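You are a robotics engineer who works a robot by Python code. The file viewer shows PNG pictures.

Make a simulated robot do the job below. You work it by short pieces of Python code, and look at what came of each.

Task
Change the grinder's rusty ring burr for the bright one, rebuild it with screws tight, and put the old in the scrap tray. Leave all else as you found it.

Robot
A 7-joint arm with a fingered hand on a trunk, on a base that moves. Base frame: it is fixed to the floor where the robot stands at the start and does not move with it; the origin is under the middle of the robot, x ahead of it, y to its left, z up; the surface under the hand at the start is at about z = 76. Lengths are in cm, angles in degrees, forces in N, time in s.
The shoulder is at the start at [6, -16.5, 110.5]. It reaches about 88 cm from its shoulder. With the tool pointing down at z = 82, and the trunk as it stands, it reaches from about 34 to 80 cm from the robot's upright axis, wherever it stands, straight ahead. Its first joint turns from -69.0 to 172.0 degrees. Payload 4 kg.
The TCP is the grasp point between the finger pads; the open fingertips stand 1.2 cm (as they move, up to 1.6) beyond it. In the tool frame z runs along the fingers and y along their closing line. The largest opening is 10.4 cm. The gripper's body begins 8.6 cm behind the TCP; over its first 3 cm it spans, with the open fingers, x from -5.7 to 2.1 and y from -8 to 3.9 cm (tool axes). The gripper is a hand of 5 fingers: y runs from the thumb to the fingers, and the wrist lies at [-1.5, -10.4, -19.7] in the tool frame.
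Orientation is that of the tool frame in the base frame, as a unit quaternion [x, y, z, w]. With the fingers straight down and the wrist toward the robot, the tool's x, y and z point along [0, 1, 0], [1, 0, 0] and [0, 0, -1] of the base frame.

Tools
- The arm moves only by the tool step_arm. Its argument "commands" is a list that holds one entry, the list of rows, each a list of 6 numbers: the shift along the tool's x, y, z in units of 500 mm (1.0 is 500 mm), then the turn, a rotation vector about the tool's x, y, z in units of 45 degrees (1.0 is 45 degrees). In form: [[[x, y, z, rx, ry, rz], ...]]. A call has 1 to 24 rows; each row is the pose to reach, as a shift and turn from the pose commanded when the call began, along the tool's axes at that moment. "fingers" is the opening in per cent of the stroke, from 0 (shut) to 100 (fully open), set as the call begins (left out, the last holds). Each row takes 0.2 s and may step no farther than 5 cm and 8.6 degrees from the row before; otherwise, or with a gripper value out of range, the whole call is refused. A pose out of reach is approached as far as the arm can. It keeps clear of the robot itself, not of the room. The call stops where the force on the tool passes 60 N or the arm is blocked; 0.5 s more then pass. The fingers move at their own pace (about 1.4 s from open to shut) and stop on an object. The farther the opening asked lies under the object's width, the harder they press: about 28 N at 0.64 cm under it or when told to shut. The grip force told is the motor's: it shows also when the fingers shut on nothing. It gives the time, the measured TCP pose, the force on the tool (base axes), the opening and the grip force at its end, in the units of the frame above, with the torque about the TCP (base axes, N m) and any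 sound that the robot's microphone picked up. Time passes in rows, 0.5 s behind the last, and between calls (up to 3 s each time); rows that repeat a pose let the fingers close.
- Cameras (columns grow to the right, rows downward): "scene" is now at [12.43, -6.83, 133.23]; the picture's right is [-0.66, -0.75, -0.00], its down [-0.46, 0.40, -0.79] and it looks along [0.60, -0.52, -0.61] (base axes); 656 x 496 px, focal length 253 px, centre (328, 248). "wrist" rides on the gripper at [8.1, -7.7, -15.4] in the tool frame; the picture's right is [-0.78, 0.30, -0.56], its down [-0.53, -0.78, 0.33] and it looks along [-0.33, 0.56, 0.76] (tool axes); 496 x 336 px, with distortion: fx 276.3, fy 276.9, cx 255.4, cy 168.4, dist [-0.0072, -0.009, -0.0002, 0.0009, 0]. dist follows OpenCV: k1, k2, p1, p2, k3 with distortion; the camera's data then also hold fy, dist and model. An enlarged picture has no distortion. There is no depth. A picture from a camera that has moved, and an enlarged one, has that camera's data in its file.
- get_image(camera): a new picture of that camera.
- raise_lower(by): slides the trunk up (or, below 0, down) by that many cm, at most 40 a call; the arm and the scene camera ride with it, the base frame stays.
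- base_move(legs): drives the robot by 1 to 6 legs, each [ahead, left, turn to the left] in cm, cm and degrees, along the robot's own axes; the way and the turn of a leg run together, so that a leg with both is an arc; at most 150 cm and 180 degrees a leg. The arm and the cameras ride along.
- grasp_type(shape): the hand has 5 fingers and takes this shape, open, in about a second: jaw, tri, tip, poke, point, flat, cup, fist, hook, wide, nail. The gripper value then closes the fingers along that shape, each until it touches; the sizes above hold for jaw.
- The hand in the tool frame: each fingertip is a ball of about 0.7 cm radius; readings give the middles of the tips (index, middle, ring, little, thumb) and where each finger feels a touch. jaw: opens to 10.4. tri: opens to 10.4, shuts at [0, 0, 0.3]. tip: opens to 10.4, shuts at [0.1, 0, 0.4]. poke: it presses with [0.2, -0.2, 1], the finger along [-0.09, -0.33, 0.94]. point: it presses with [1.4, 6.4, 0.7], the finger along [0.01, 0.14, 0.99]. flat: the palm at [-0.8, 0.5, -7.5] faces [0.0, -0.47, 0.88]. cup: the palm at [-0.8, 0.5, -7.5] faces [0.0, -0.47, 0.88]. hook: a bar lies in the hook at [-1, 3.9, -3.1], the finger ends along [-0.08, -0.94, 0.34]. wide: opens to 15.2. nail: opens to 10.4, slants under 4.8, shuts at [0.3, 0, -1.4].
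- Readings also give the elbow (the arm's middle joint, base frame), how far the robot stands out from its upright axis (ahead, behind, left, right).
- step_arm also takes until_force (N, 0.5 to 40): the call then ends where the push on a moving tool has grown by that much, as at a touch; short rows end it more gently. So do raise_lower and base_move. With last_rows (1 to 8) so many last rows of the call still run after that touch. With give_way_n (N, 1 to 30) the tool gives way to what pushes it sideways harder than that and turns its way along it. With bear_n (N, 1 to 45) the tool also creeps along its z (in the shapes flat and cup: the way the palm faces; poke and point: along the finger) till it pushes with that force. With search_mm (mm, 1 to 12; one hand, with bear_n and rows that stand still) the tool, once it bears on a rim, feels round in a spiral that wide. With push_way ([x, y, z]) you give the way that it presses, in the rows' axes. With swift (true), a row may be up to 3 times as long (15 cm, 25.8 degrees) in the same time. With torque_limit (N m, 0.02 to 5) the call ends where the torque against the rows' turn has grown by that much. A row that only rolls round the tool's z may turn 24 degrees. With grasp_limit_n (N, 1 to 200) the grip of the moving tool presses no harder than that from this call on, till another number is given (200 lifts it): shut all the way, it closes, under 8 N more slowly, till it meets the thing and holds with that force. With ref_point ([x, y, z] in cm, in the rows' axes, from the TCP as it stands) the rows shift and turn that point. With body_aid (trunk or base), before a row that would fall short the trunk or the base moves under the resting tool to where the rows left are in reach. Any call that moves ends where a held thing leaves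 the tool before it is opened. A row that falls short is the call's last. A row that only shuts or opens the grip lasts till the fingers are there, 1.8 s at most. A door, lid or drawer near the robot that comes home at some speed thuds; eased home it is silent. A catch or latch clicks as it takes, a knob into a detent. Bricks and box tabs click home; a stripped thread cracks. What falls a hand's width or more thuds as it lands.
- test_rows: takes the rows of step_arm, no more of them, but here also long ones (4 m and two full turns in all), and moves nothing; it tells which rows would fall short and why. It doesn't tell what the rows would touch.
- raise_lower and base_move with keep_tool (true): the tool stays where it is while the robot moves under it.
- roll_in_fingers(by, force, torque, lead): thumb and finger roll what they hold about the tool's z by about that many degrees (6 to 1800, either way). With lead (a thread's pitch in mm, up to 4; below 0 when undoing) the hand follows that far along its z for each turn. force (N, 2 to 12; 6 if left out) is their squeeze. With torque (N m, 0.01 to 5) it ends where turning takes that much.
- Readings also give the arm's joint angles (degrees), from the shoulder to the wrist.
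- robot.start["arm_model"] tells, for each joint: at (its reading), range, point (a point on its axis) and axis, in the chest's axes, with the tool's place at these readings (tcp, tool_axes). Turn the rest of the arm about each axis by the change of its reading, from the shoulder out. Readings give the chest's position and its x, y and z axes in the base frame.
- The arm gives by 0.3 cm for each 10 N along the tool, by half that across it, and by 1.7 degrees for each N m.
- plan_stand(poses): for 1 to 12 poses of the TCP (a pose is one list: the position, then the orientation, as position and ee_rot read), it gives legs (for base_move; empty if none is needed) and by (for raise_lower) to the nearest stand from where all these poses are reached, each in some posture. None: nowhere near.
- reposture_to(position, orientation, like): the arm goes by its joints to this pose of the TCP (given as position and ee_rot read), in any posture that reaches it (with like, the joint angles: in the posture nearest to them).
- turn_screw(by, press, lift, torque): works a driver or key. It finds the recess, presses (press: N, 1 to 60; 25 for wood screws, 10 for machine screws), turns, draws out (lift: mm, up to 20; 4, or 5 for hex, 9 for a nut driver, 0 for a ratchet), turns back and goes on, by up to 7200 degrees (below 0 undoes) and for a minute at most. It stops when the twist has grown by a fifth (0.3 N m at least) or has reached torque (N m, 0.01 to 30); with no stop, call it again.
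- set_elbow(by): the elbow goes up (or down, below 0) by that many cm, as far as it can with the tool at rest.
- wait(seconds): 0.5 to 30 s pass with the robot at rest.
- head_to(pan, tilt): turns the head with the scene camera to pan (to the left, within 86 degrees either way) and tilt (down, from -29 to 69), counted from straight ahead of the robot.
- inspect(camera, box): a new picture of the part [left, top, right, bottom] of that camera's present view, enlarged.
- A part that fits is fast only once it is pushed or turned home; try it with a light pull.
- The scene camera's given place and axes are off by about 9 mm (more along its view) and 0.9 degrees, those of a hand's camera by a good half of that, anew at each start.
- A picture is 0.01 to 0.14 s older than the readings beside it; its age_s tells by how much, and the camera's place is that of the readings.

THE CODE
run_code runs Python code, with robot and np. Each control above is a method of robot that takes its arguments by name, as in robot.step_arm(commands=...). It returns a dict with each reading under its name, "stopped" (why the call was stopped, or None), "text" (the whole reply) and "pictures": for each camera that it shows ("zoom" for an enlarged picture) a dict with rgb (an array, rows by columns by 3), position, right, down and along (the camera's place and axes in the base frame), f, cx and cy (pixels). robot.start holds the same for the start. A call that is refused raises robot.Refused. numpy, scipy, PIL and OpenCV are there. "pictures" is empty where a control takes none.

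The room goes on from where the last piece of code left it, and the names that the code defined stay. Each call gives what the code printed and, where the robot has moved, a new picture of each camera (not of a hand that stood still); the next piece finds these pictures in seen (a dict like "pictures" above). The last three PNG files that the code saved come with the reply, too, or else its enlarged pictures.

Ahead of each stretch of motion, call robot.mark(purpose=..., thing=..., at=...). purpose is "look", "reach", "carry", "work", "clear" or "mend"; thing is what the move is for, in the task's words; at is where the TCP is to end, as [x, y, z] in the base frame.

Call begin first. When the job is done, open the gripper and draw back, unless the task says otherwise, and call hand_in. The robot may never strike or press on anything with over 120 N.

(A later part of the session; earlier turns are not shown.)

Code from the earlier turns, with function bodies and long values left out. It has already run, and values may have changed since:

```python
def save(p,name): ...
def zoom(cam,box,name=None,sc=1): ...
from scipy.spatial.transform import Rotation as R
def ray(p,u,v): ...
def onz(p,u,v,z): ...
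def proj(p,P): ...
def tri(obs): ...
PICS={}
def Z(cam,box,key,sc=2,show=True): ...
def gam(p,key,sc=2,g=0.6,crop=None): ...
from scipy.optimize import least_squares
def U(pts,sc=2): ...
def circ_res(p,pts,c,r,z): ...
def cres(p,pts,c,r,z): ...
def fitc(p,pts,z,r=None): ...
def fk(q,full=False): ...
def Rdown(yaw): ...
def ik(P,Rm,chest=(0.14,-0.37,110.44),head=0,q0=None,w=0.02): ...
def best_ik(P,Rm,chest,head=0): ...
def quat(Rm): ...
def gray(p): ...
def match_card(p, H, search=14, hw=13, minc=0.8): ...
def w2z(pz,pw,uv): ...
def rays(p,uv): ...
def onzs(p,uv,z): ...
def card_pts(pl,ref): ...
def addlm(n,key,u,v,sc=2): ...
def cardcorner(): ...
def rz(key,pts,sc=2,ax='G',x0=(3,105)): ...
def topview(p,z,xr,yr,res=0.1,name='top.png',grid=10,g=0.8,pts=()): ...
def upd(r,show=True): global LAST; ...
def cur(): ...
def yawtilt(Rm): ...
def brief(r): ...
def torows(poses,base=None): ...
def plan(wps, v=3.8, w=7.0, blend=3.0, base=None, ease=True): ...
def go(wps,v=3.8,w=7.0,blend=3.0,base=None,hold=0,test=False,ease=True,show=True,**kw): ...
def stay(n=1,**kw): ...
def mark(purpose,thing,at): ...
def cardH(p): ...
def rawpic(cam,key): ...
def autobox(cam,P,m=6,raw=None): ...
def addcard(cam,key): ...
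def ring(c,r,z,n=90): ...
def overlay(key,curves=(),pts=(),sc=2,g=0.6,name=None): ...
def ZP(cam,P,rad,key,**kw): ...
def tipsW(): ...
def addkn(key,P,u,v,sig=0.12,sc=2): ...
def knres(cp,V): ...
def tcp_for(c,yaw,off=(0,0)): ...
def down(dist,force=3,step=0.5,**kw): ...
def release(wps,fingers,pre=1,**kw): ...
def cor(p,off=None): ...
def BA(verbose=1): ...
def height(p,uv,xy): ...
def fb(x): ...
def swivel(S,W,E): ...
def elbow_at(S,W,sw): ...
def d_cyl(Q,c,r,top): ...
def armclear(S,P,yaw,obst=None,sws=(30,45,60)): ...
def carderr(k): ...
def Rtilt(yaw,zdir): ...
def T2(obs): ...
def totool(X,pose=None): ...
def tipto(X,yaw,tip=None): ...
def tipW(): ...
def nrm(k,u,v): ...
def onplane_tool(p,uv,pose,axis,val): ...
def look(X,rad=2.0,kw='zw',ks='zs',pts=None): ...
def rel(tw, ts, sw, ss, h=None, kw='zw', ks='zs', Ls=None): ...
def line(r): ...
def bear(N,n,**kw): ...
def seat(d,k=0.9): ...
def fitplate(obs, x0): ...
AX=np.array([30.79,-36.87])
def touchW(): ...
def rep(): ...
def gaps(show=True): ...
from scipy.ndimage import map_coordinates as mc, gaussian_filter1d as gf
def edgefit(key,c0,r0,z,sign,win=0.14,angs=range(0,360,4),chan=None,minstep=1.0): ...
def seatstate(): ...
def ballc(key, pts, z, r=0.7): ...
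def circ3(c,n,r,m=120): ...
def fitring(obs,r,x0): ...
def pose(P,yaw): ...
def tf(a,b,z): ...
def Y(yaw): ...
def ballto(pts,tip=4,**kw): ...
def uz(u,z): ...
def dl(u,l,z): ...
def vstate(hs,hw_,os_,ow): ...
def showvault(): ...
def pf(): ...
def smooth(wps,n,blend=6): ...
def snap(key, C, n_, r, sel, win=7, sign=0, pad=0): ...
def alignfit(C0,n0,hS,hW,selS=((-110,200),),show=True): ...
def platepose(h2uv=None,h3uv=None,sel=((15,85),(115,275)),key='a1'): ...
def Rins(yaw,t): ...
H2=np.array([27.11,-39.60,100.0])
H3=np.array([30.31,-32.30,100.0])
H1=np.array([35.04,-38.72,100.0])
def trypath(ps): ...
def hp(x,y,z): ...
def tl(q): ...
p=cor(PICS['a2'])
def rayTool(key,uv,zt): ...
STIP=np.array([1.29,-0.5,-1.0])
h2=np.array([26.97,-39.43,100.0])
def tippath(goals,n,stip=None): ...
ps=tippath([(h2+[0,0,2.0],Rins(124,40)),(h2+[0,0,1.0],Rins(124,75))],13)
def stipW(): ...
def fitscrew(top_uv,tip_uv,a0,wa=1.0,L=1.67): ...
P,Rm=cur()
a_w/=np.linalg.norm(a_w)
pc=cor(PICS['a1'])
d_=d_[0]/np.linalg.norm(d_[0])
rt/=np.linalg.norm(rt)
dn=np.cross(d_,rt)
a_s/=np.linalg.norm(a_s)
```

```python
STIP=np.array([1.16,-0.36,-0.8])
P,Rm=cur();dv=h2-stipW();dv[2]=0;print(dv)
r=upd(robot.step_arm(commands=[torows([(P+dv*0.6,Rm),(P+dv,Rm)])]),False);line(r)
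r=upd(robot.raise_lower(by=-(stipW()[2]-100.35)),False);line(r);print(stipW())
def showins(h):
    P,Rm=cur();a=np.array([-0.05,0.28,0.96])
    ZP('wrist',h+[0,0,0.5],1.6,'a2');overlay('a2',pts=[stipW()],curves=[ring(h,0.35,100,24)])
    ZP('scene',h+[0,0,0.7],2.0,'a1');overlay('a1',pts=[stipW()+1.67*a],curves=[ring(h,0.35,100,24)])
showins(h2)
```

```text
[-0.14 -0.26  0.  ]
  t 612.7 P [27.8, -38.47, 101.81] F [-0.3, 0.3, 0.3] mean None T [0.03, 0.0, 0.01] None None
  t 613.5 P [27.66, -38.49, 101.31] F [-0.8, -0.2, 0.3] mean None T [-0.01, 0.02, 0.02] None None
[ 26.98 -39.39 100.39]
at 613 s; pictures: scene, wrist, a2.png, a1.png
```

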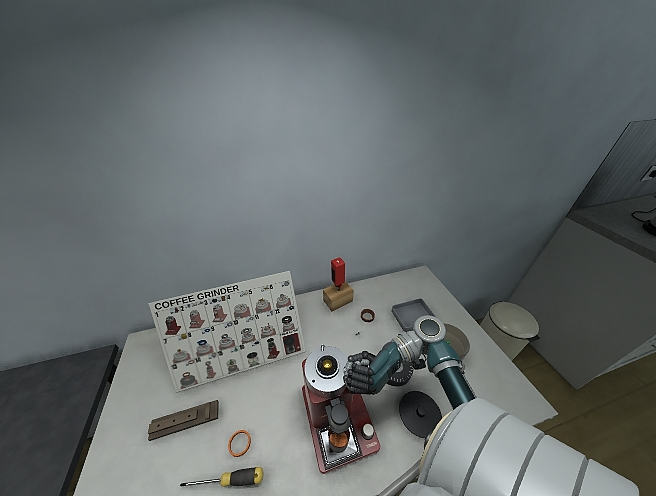

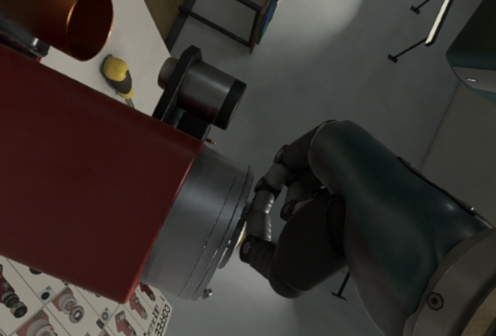

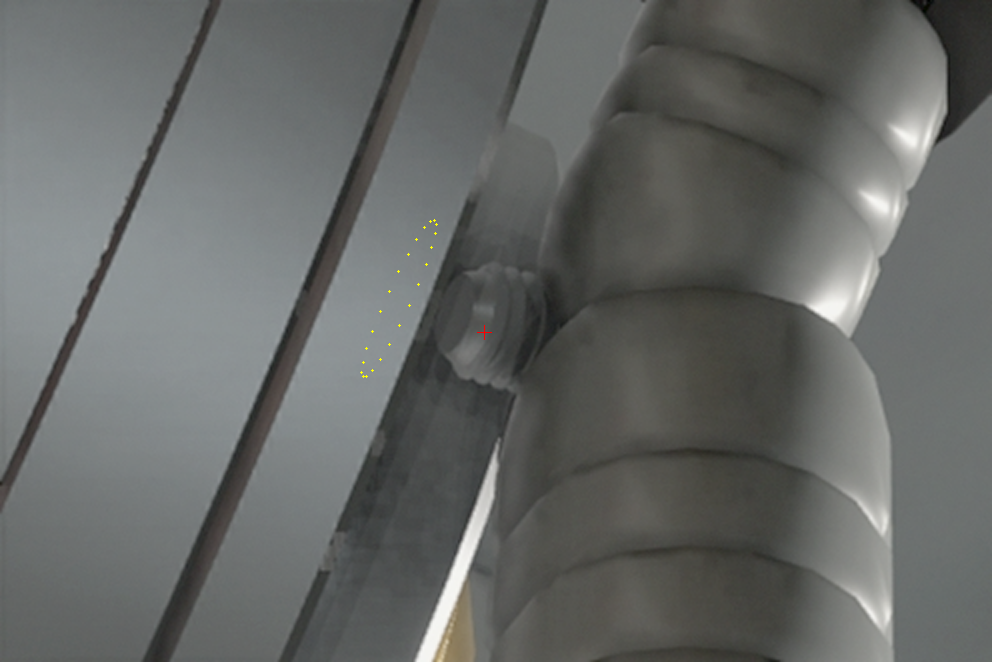

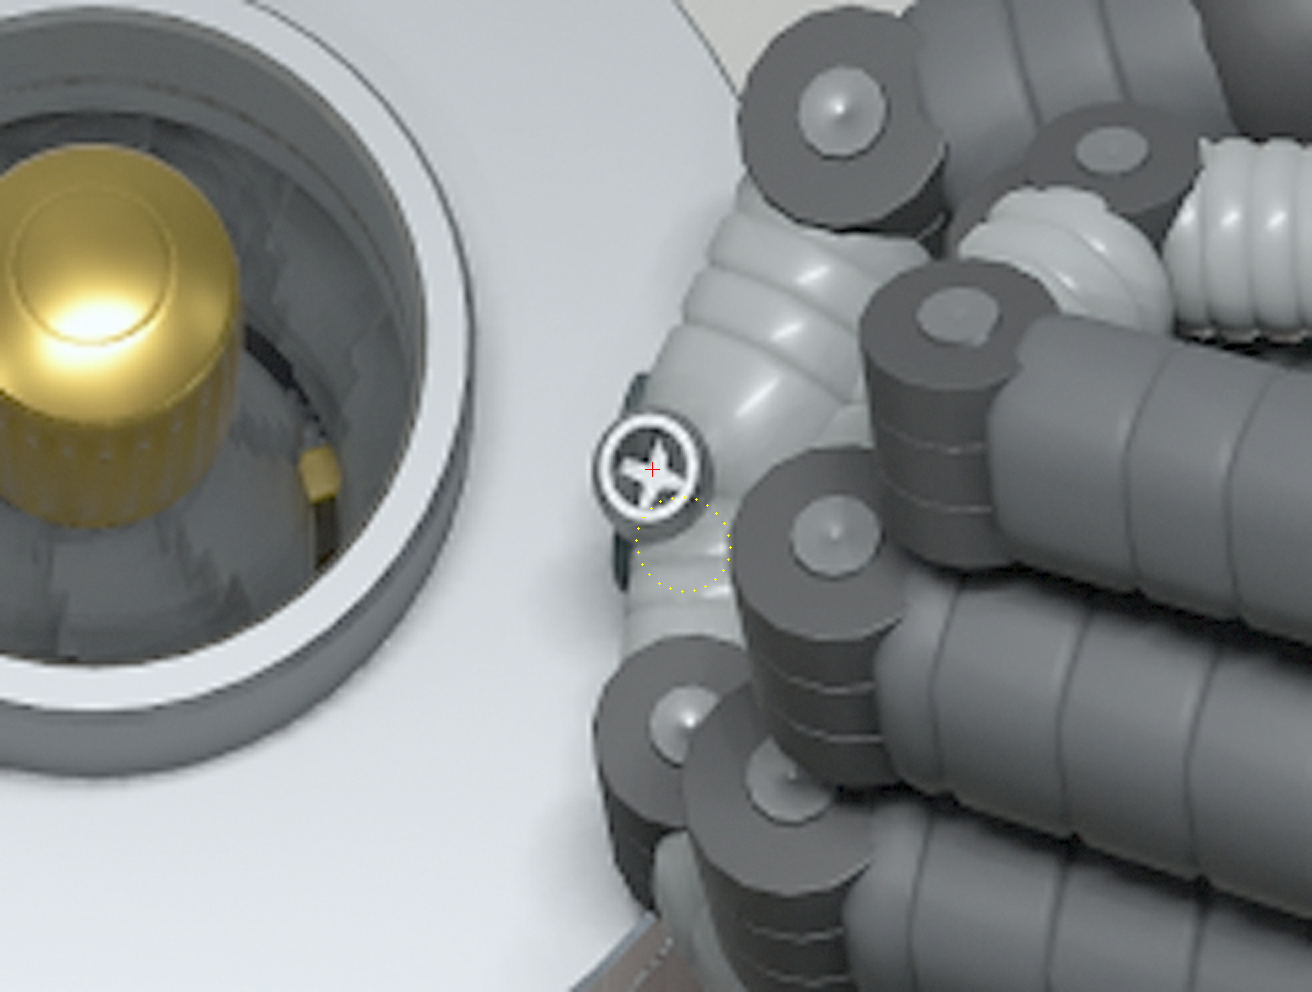

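```python
r=upd(robot.raise_lower(by=-0.6,until_force=3),False);line(r);pf();print(stipW(),[t.round(2) for t in touchW() if t is not None])
showins(h2)
```

```text
t 614.7 P [27.65, -38.36, 100.73] F [0.2, -1.0, 1.1] mean None T [0.0, 0.04, 0.05] None the force on the tool changed by as much as was asked; the commanded pose is now the measured one
   [0.54, 0.16, -1.38] [0.36, -0.66, -1.5] [[0.56, -0.11, -1.1], None, None, None, [0.38, -0.26, -1.0]] 0.0 2.2
[ 26.97 -39.26  99.81] [array([ 26.71, -39.13, 100.47]), array([ 26.91, -39.17, 100.62])]
at 615 s; pictures: scene, wrist, a2.png, a1.png
```

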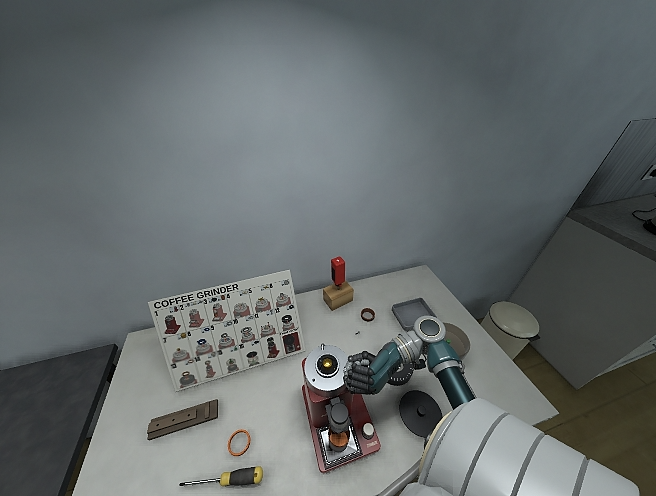

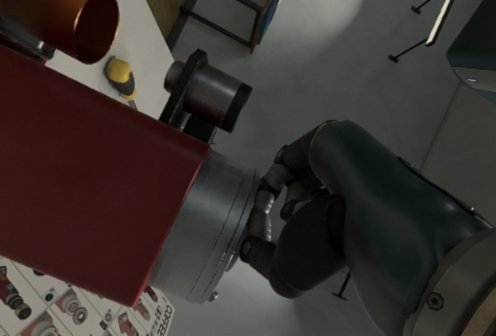

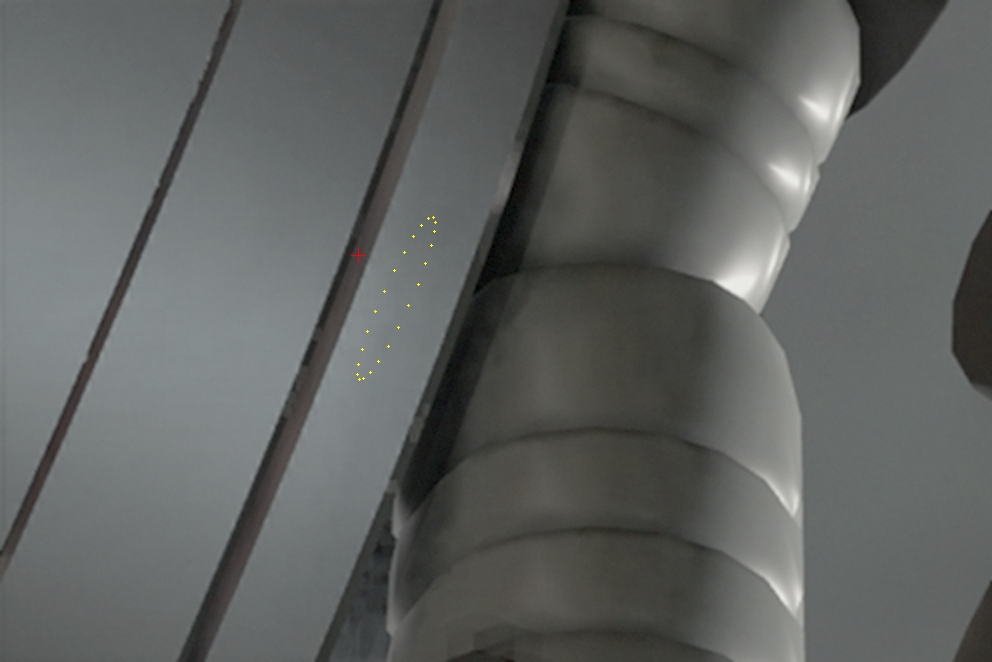

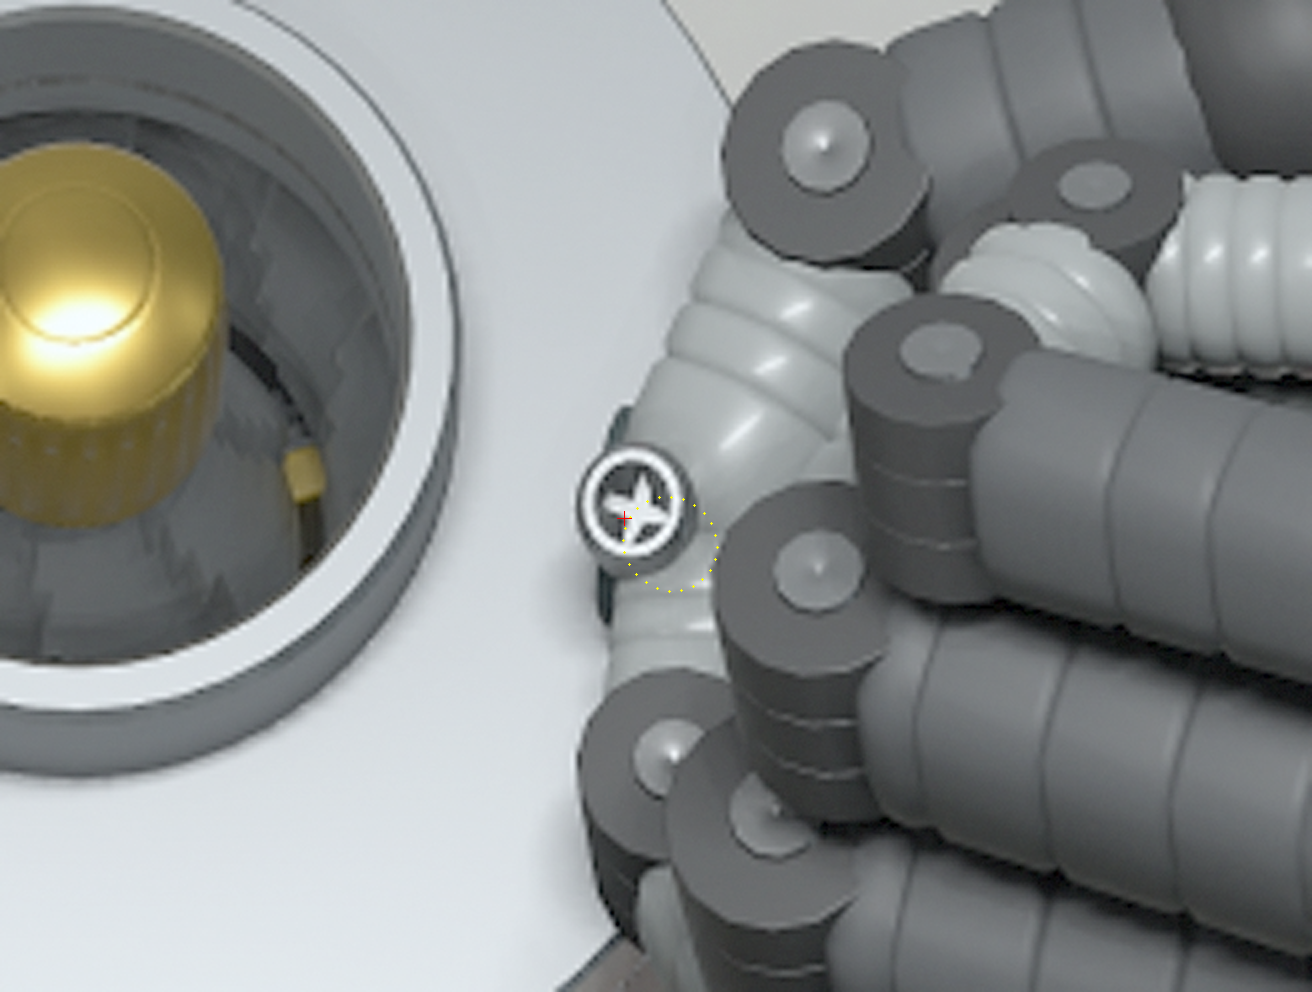

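```python
P,Rm=cur();dv=np.array([0.16,-0.2,-0.08])
r=upd(robot.step_arm(commands=[torows([(P+[0.03,-0.04,-0.08],Rm),(P+dv*[0.6,0.6,1],Rm),(P+dv,Rm)])]),False);line(r);pf();print(stipW())
ZP('scene',np.array([*AX,100]),6.5,'a1');overlay('a1',curves=[ring([30.83,-36.88],5.55,100.0),ring(H2,0.35,100.0,24),ring(H3,0.35,100.0,24),ring(H1,0.35,100.0,24)])
platepose(sel=((-100,170),))
ZP('scene',H3,1.2,'a4');overlay('a4',curves=[ring(H3,0.35,100.0,24),ring(H3,0.275,99.55,24)])
```

```text
t 615.7 P [27.82, -38.57, 100.81] F [0.9, 1.3, 4.0] mean None T [0.01, 0.05, -0.01] None None
   [0.54, 0.16, -1.38] [0.36, -0.66, -1.5] [[1.07, 1.67, -1.45], None, None, None, None] 0.0 3.0
[ 27.14 -39.47  99.89]
rim [ 30.71 -36.72   5.53] boss [ 30.67 -36.77   2.48]
at 616 s; pictures: scene, wrist, a1.png, a4.png
```

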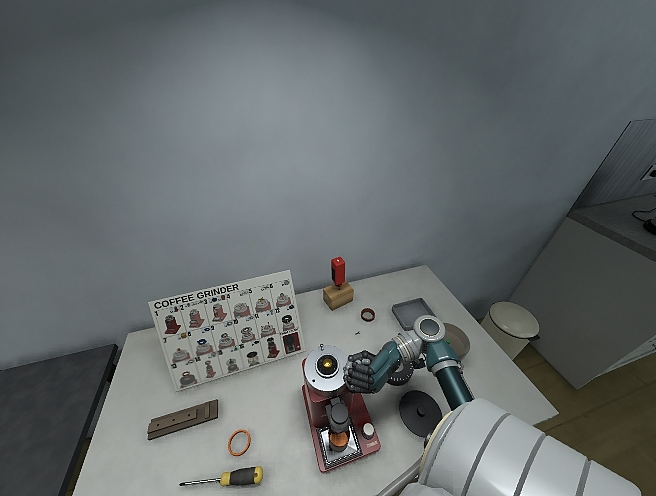

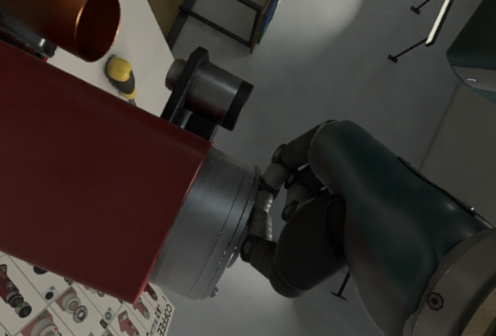

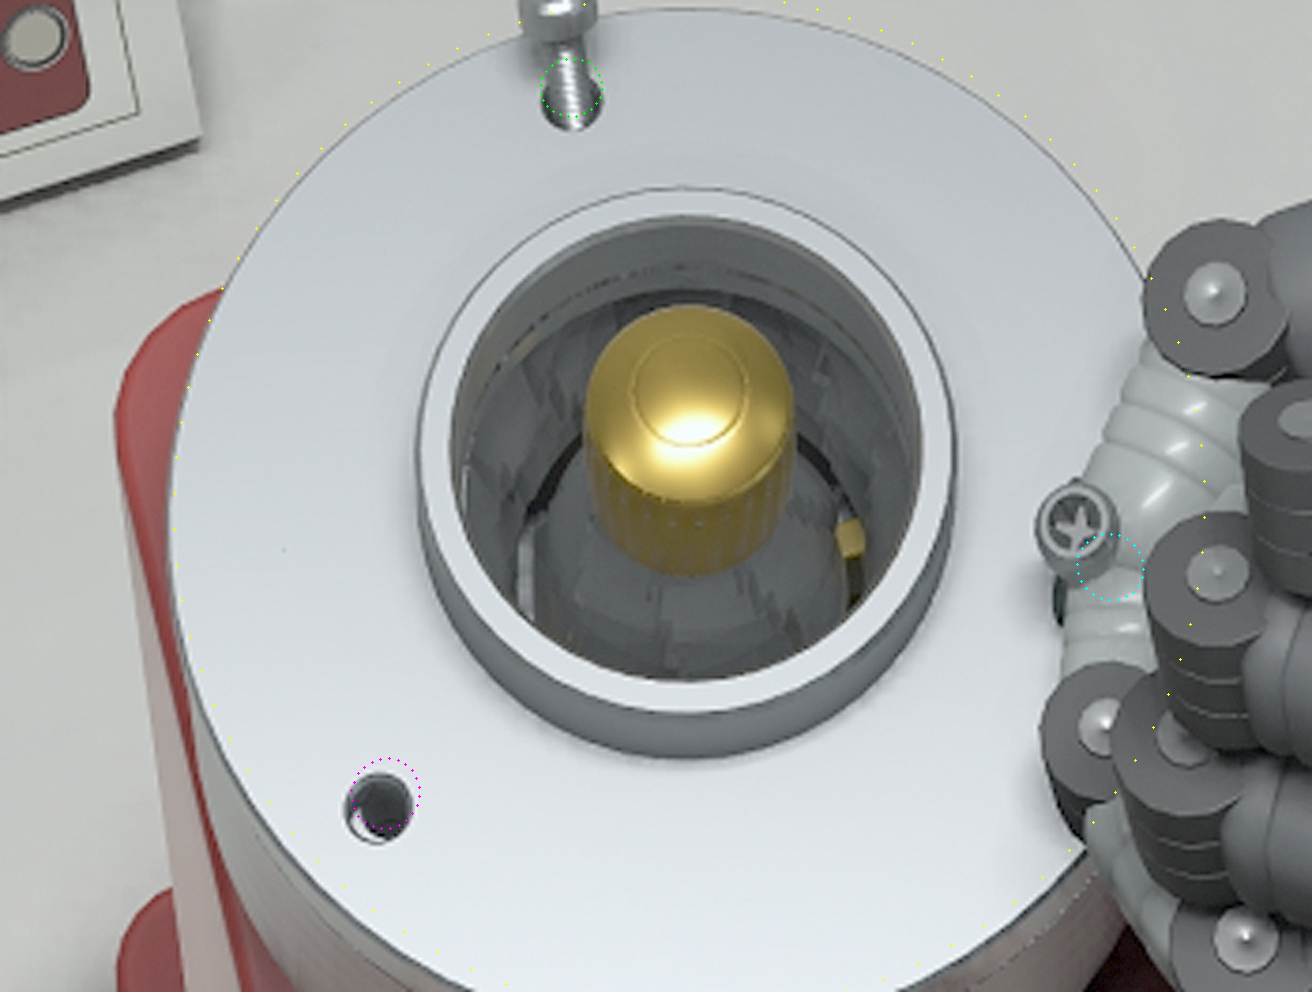

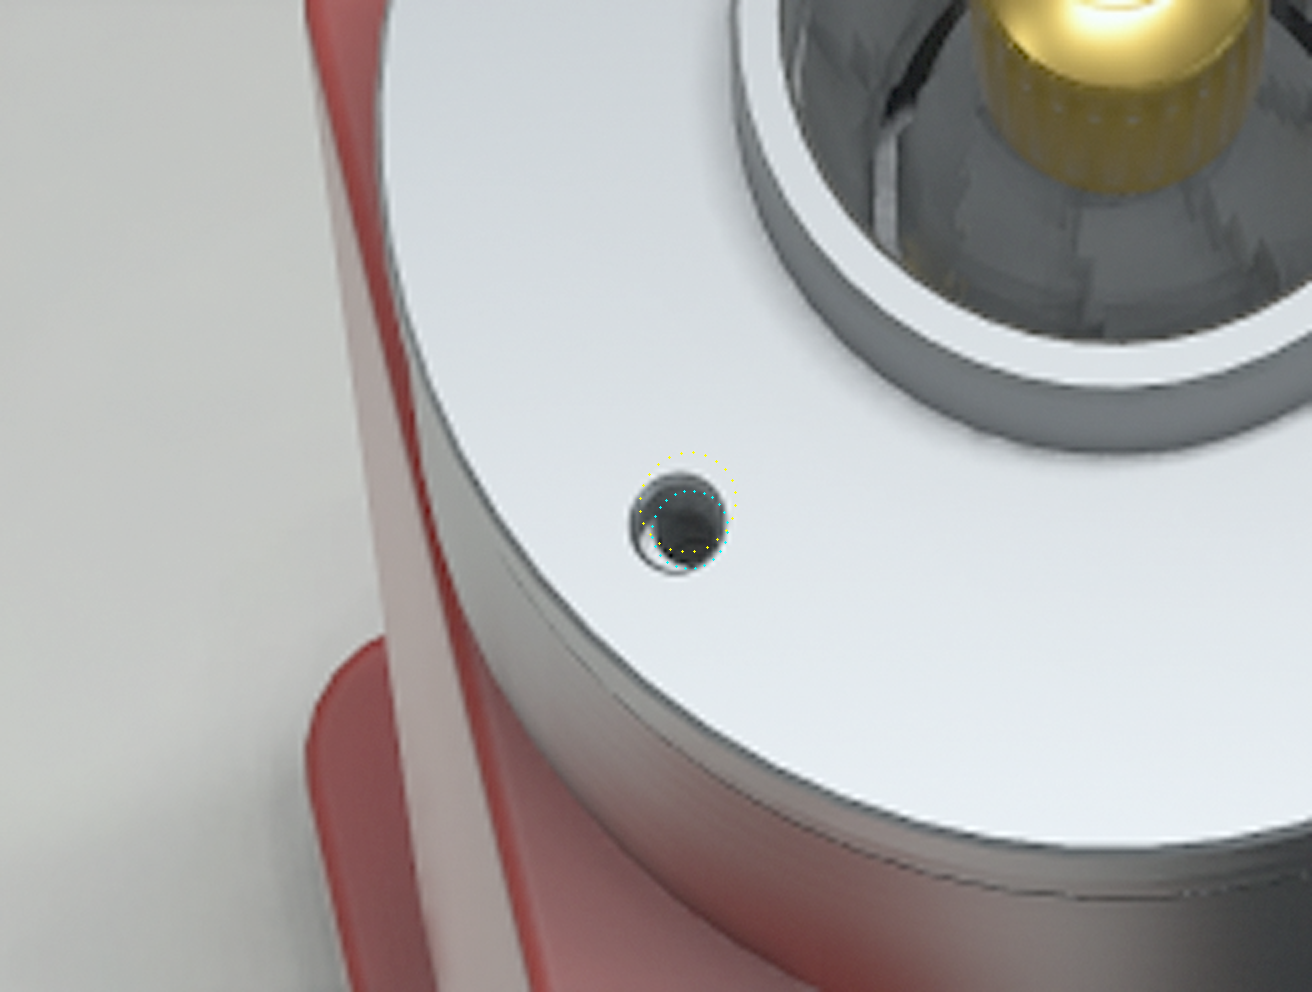

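```python
r=upd(robot.raise_lower(by=0.1),False);line(r);pf()
r=upd(robot.step_arm(commands=[[[0]*6]*3],fingers=15),False);line(r);pf()
ZP('scene',np.array([*AX,100]),6.5,'a3');overlay('a3',curves=[ring([30.83,-36.88],5.55,100.0),ring(H2,0.35,100.0,24),ring(H3,0.35,100.0,24),ring(H1,0.35,100.0,24)])
platepose(sel=((-100,170),),key='a3')
ZP('wrist',h2+[0,0,0.5],2.0,'a2');overlay('a2',curves=[ring(h2,0.35,100,24)])
ZP('scene',h2+[0,0,0.7],2.0,'a1');overlay('a1',curves=[ring(h2,0.35,100,24)])
```

```text
t 616.6 P [27.83, -38.58, 100.74] F [-0.3, 0.0, -0.2] mean None T [0.02, -0.02, 0.0] None None
   [0.54, 0.16, -1.38] [0.36, -0.66, -1.5] None 0.0 2.9
  t 618.0 P [27.85, -38.57, 100.73] F [-0.7, 0.7, -0.5] mean [-0.09, 0.19, 0.08] T [0.02, 0.01, -0.03] None None
   [0.28, 1.54, -1.45] [0.2, -1.51, -1.52] None 1.48 0.0
rim [ 30.66 -36.8    5.53] boss [ 30.67 -36.83   2.52]
at 618 s; pictures: scene, wrist, a3.png, a2.png, a1.png
```

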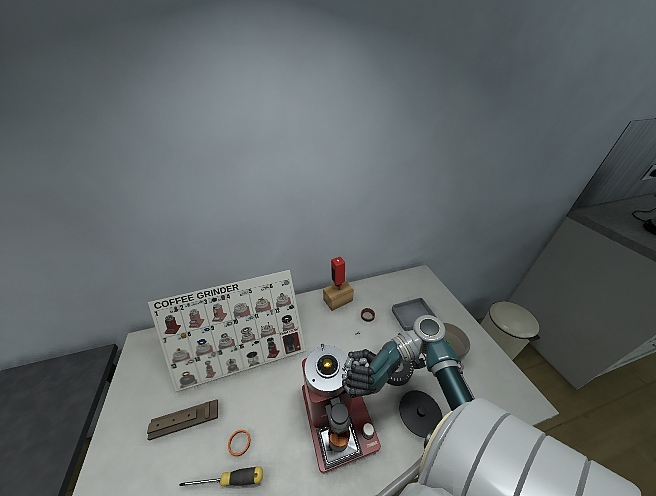

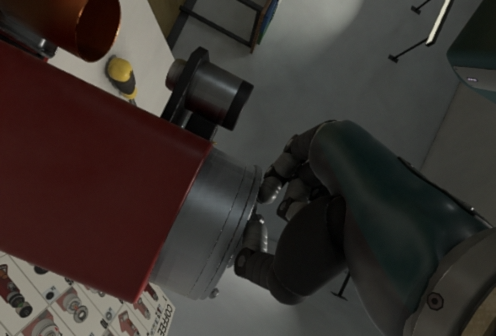

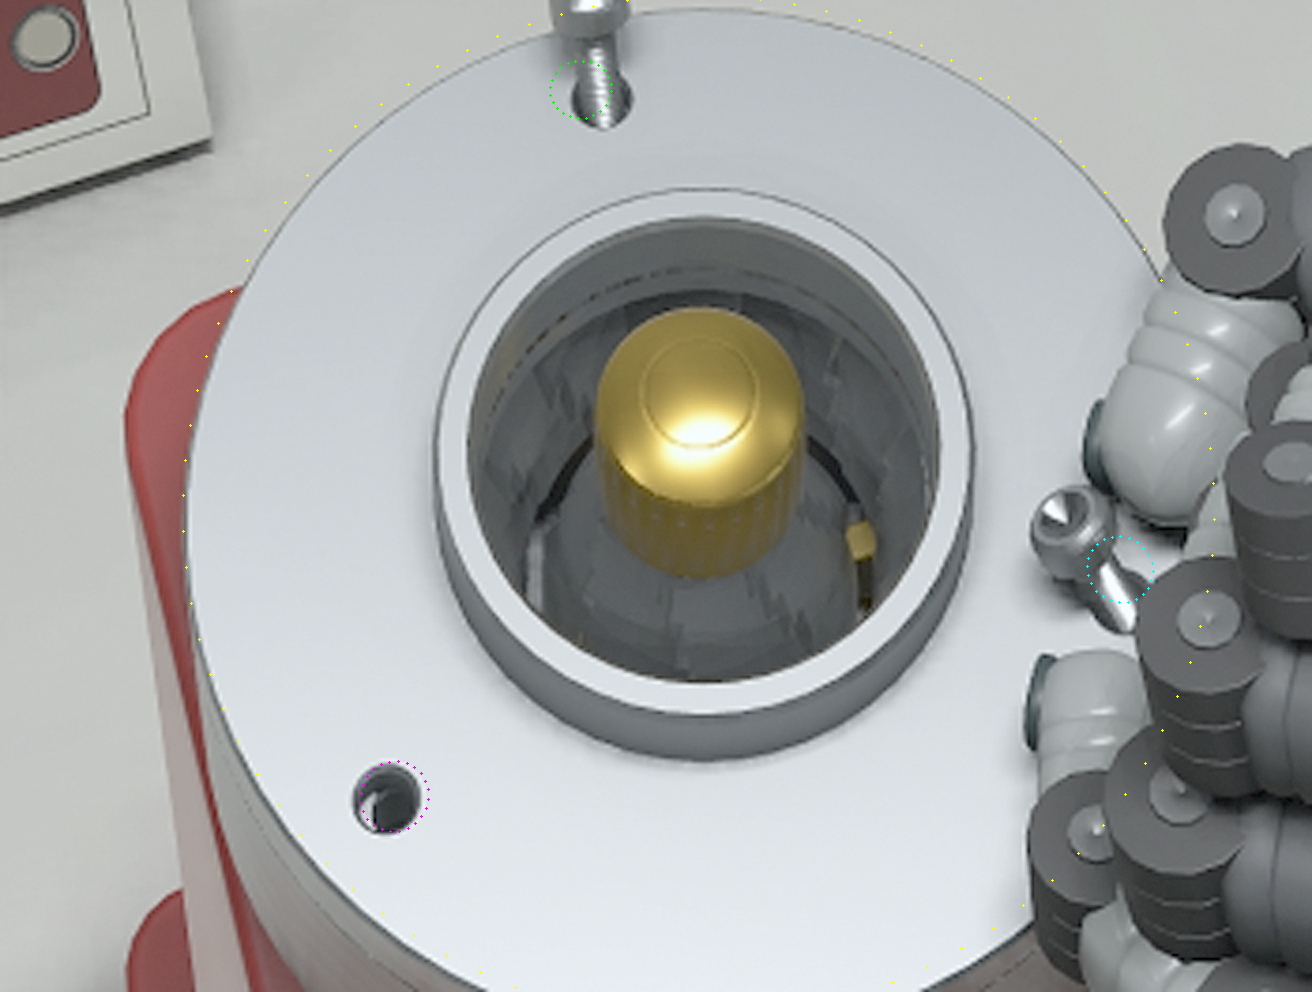

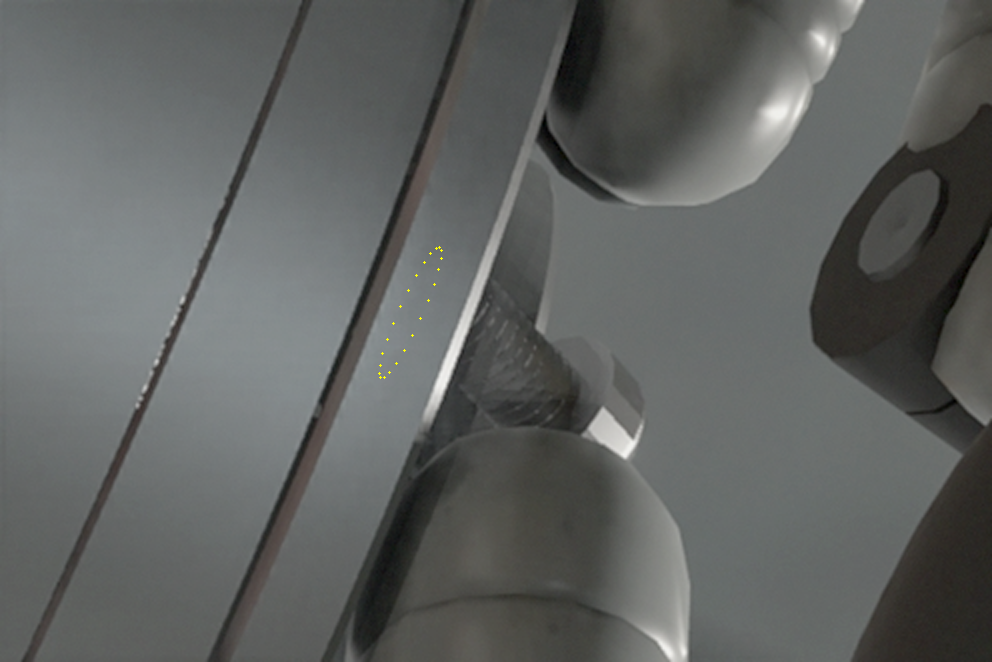

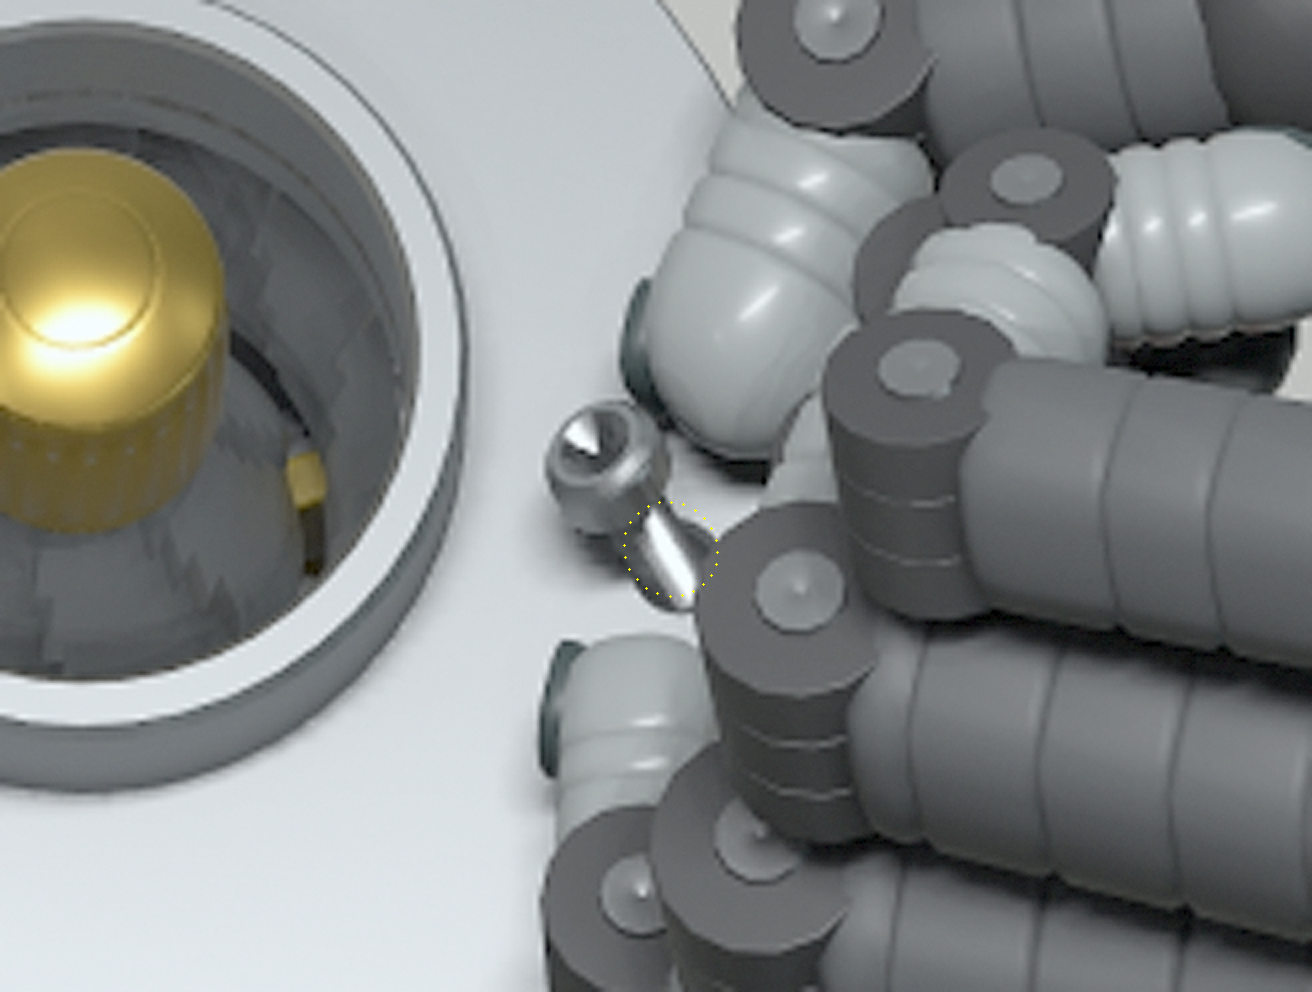

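```python
P,Rm=cur();out=Y(214)
PC=np.array([30.67,-36.82,100.0])
G=tcp_for(PC+[0,0,0.85],73,(-0.05,0.0))
mark('clear','screw',P+[0,0,3])
r=upd(robot.step_arm(commands=[torows([(P+[0,0,0.5]+0.15*out,Rm),(P+[0,0,1.4]+0.4*out,Rm)])]),False);line(r)
mark('mend','burr plate',G)
P,Rm=cur()
wps=[(P+[0.3,0.2,2.0],Rins(116,50)),(G+[0,0,3.2],Rdown(76)),(G,73)]
print(go(wps,v=1.2,w=7.3,blend=0.8,test=True)['text'][:0])
```

```text
t 618.8 P [27.41, -38.89, 102.18] F [-0.2, -0.4, -0.4] mean None T [0.01, 0.01, -0.02] None None
17 rows: every row is in reach
fingertips at the last pose, as now bent (base frame): [[30.8, -35.2, 102.2], [31.3, -37.4, 105.5], [32.8, -38.1, 106.4], [33.9, -38.6, 107.0], [30.0, -38.1, 102.3]]
at 619 s; pictures: scene, wrist
```

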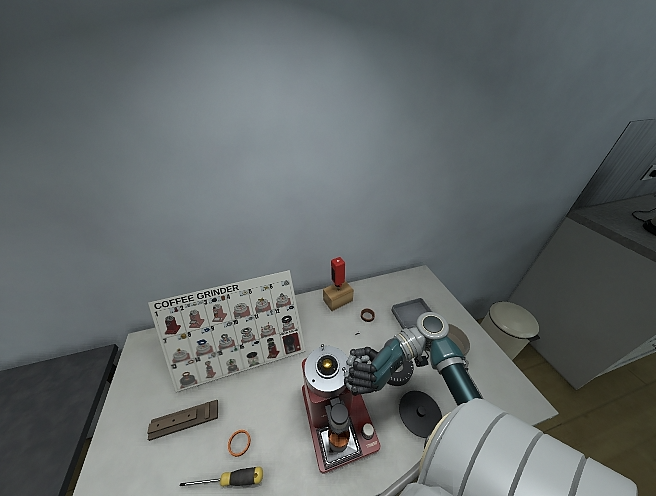

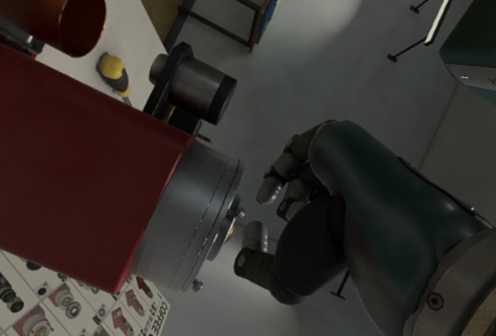

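```python
r=go(wps,v=1.2,w=7.3,blend=0.8,fingers=61,grasp_limit_n=6)
T=tipsW()[[0,4]];print(T,np.linalg.norm(T[:,:2]-PC[:2],axis=1))
def showplate(k='a1'):
    ZP('scene',np.array([*AX,100]),6.0,k);overlay(k,curves=[ring([30.83,-36.88],5.55,100.0),ring(H2,0.35,100.0,24),ring(H3,0.35,100.0,24),ring(H1,0.35,100.0,24)])
showplate()
ZP('wrist',np.array([*AX,100]),6.0,'a2');overlay('a2',curves=[ring([30.83,-36.88],5.55,100.0),ring(H2,0.35,100.0,24),ring(H3,0.35,100.0,24)])
```

```text
t 623.2 P [30.49, -36.96, 100.81] yaw/tilt (np.float64(73.09), array([ 0.34, -0.05])) F [-0.1, 0.0, -0.6] T [-0.01, 0.0, 0.02] w 6.33 ff 0.1 stop None
   tips [[0.02, 3.94, -0.17], [-0.82, -0.43, -4.72], [-2.62, -0.69, -5.59], [-3.6, -0.8, -6.18], [0.04, -4.01, -0.25]] q [-12.0, 38.1, 15.2, 117.0, 75.4, -91.4, -61.2] elb [-2.04, -48.6, 111.98] chest [-4.42, -11.19, 138.34]
    {"joints allow a turn about the tool's z of": [120.0, -160.0]}
[[ 31.62 -33.18 100.98]
 [ 29.28 -40.78 101.06]] [3.76 4.2 ]
at 623 s; pictures: scene, wrist, a1.png, a2.png
```

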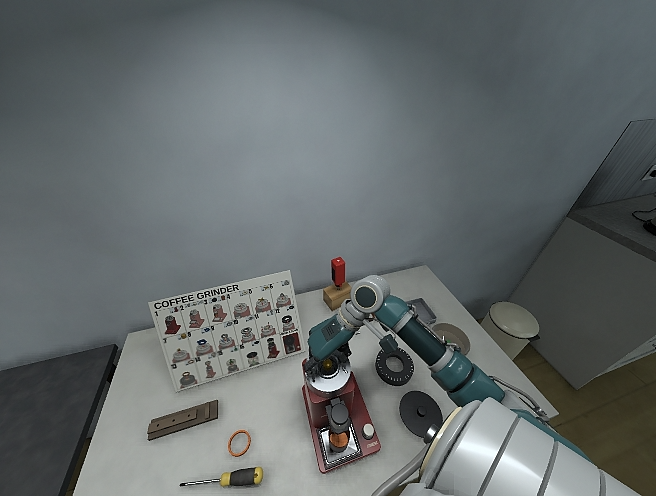

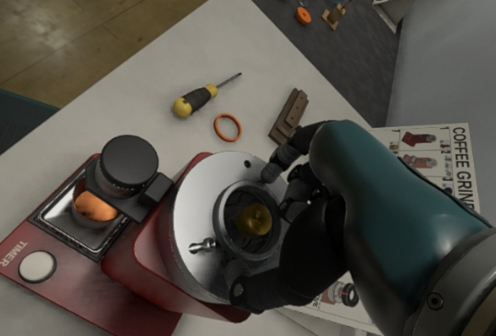

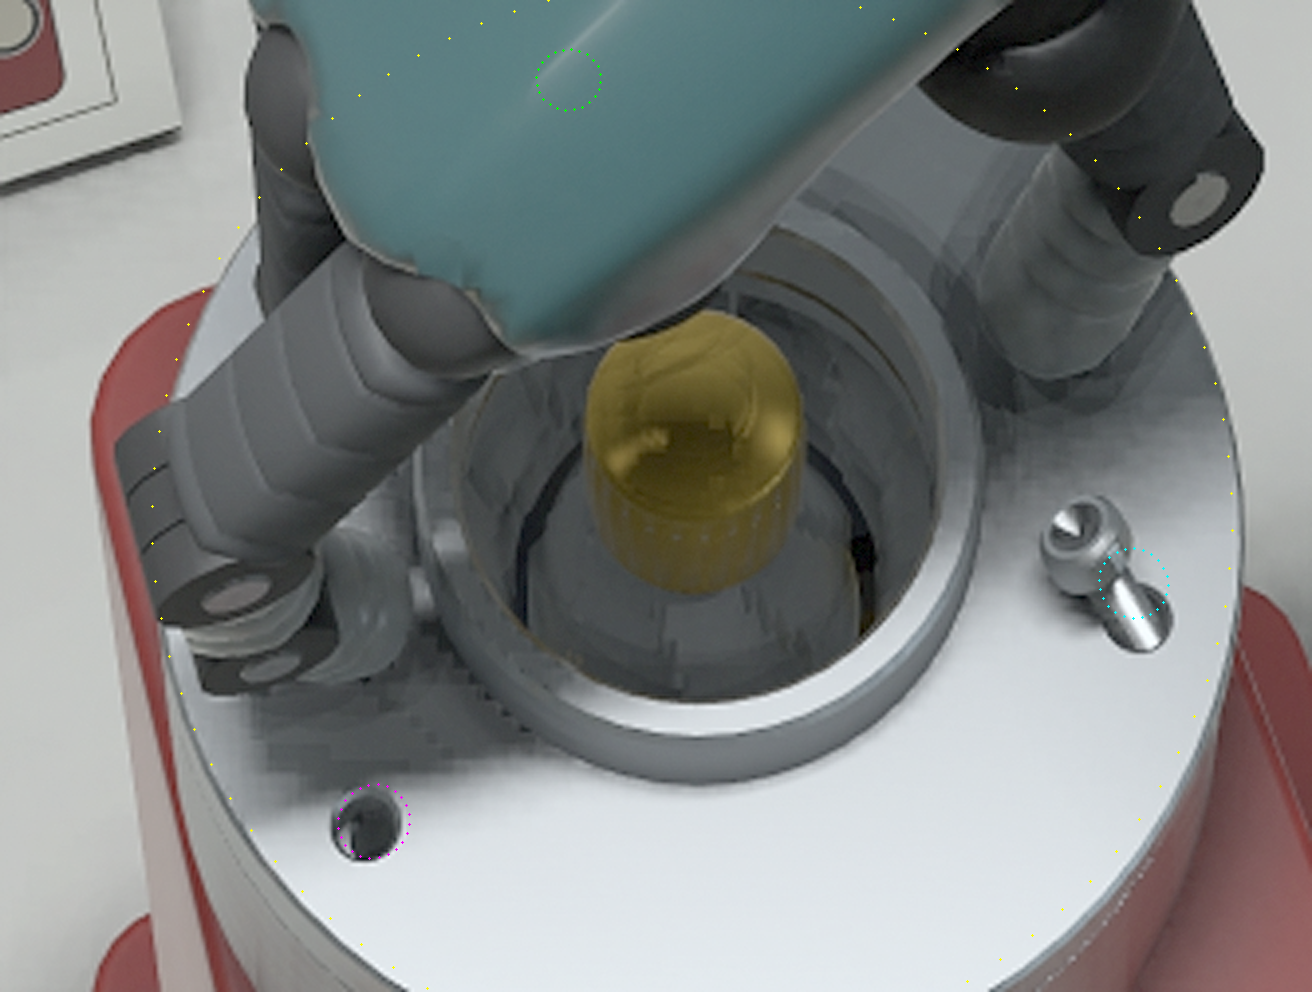

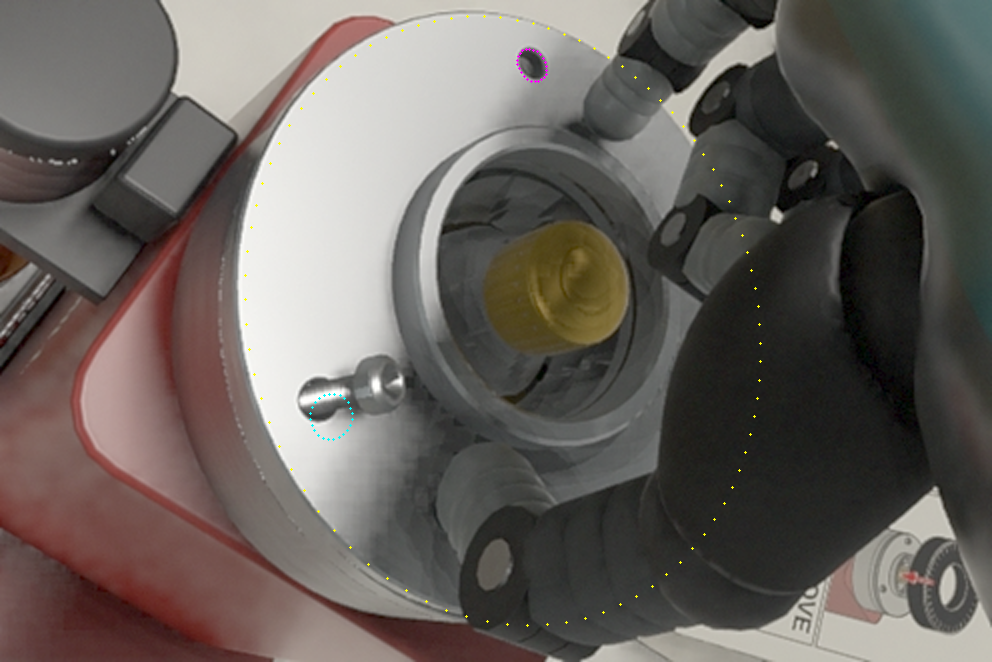

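```python
P,Rm=cur();P1=np.array([30.63,-36.82,100.15])
r=upd(robot.step_arm(commands=[torows([(P+(P1-P)*np.array(s),Rm) for s in ((0.7,0.7,0.3),(1,1,0.65),(1,1,0.9),(1,1,1),(1,1,1))])],fingers=48,grasp_limit_n=7),False);line(r);pf()
def holefit(key,c0,z=100.0,r=0.37,angs=range(0,360,10),win=0.2):
    p=PICS[key];pc=cor(p);a=np.asarray(p['rgb']).astype(float).mean(2);c=np.array(c0[:2],float)
    for it in range(3):
        rs=np.arange(r-win,r+win,0.005);Q=[]
        for ang in angs:
            d=Y(ang)[:2];uv=proj(pc,np.c_[c+rs[:,None]*d,np.full(len(rs),z)])
            v=gf(mc(a,[uv[:,1],uv[:,0]],order=1),2.0);g=np.gradient(v)
            idx=[i for i in range(3,len(rs)-3) if g[i]>=g[i-1] and g[i]>=g[i+1] and g[i]>max(0.4,0.4*g.max())]
            if idx: Q.append(c+rs[idx[-1]]*d)
        Q=np.array(Q);s=least_squares(lambda x:np.linalg.norm(Q-x,axis=1)-r,c,loss='cauchy',f_scale=0.015);c=s.x
    return c
def platecorr(h2g,h3g):
    showplate()
    ZP('scene',H3,1.0,'a4');ZP('scene',H2,1.0,'a5')
    q3=holefit('a4',h3g);q2=holefit('a5',h2g,angs=range(90,300,8),r=0.36)
    overlay('a4',curves=[ring(q3,0.37,100,36),ring(H3,0.275,99.55,36)]);overlay('a5',curves=[ring(q2,0.36,100,36),ring(H2,0.35,100,36)])
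    v=q3-q2;w=(H3-H2)[:2];ang=np.degrees(np.arctan2(w[1],w[0])-np.arctan2(v[1],v[0]))
    Rr=R.from_euler('z',-ang,degrees=True).as_matrix()[:2,:2];A=np.array([30.82,-36.877])
    c=(q2+q3)/2+Rr@(A-(H2+H3)[:2]/2)
    print('off3',(q3-H3[:2]).round(3),'off2',(q2-H2[:2]).round(3),'len',np.linalg.norm(v).round(3),np.linalg.norm(w).round(3),'turn',ang.round(2),'centre',c.round(3),'shift',(A-c).round(3))
    return q2,q3,ang,c,A-c
q2,q3,ang,c,sh=platecorr([26.83,-39.37],[30.32,-32.23])
```

```text
t 624.7 P [30.79, -36.85, 100.27] F [0.4, -0.9, 1.0] mean None T [0.01, 0.0, -0.01] None None
   [0.11, 3.09, -1.11] [-0.03, -3.31, -1.13] [[-0.3, 2.7, -0.46], None, None, None, [-0.19, -2.94, -0.25]] 5.26 7.0
off3 [0.04 0.16] off2 [-0.25  0.3 ] len 7.971 7.971 turn 2.31 centre [ 30.68 -36.73] shift [ 0.14 -0.14]
at 625 s; pictures: scene, wrist, a1.png, a4.png, a5.png
```

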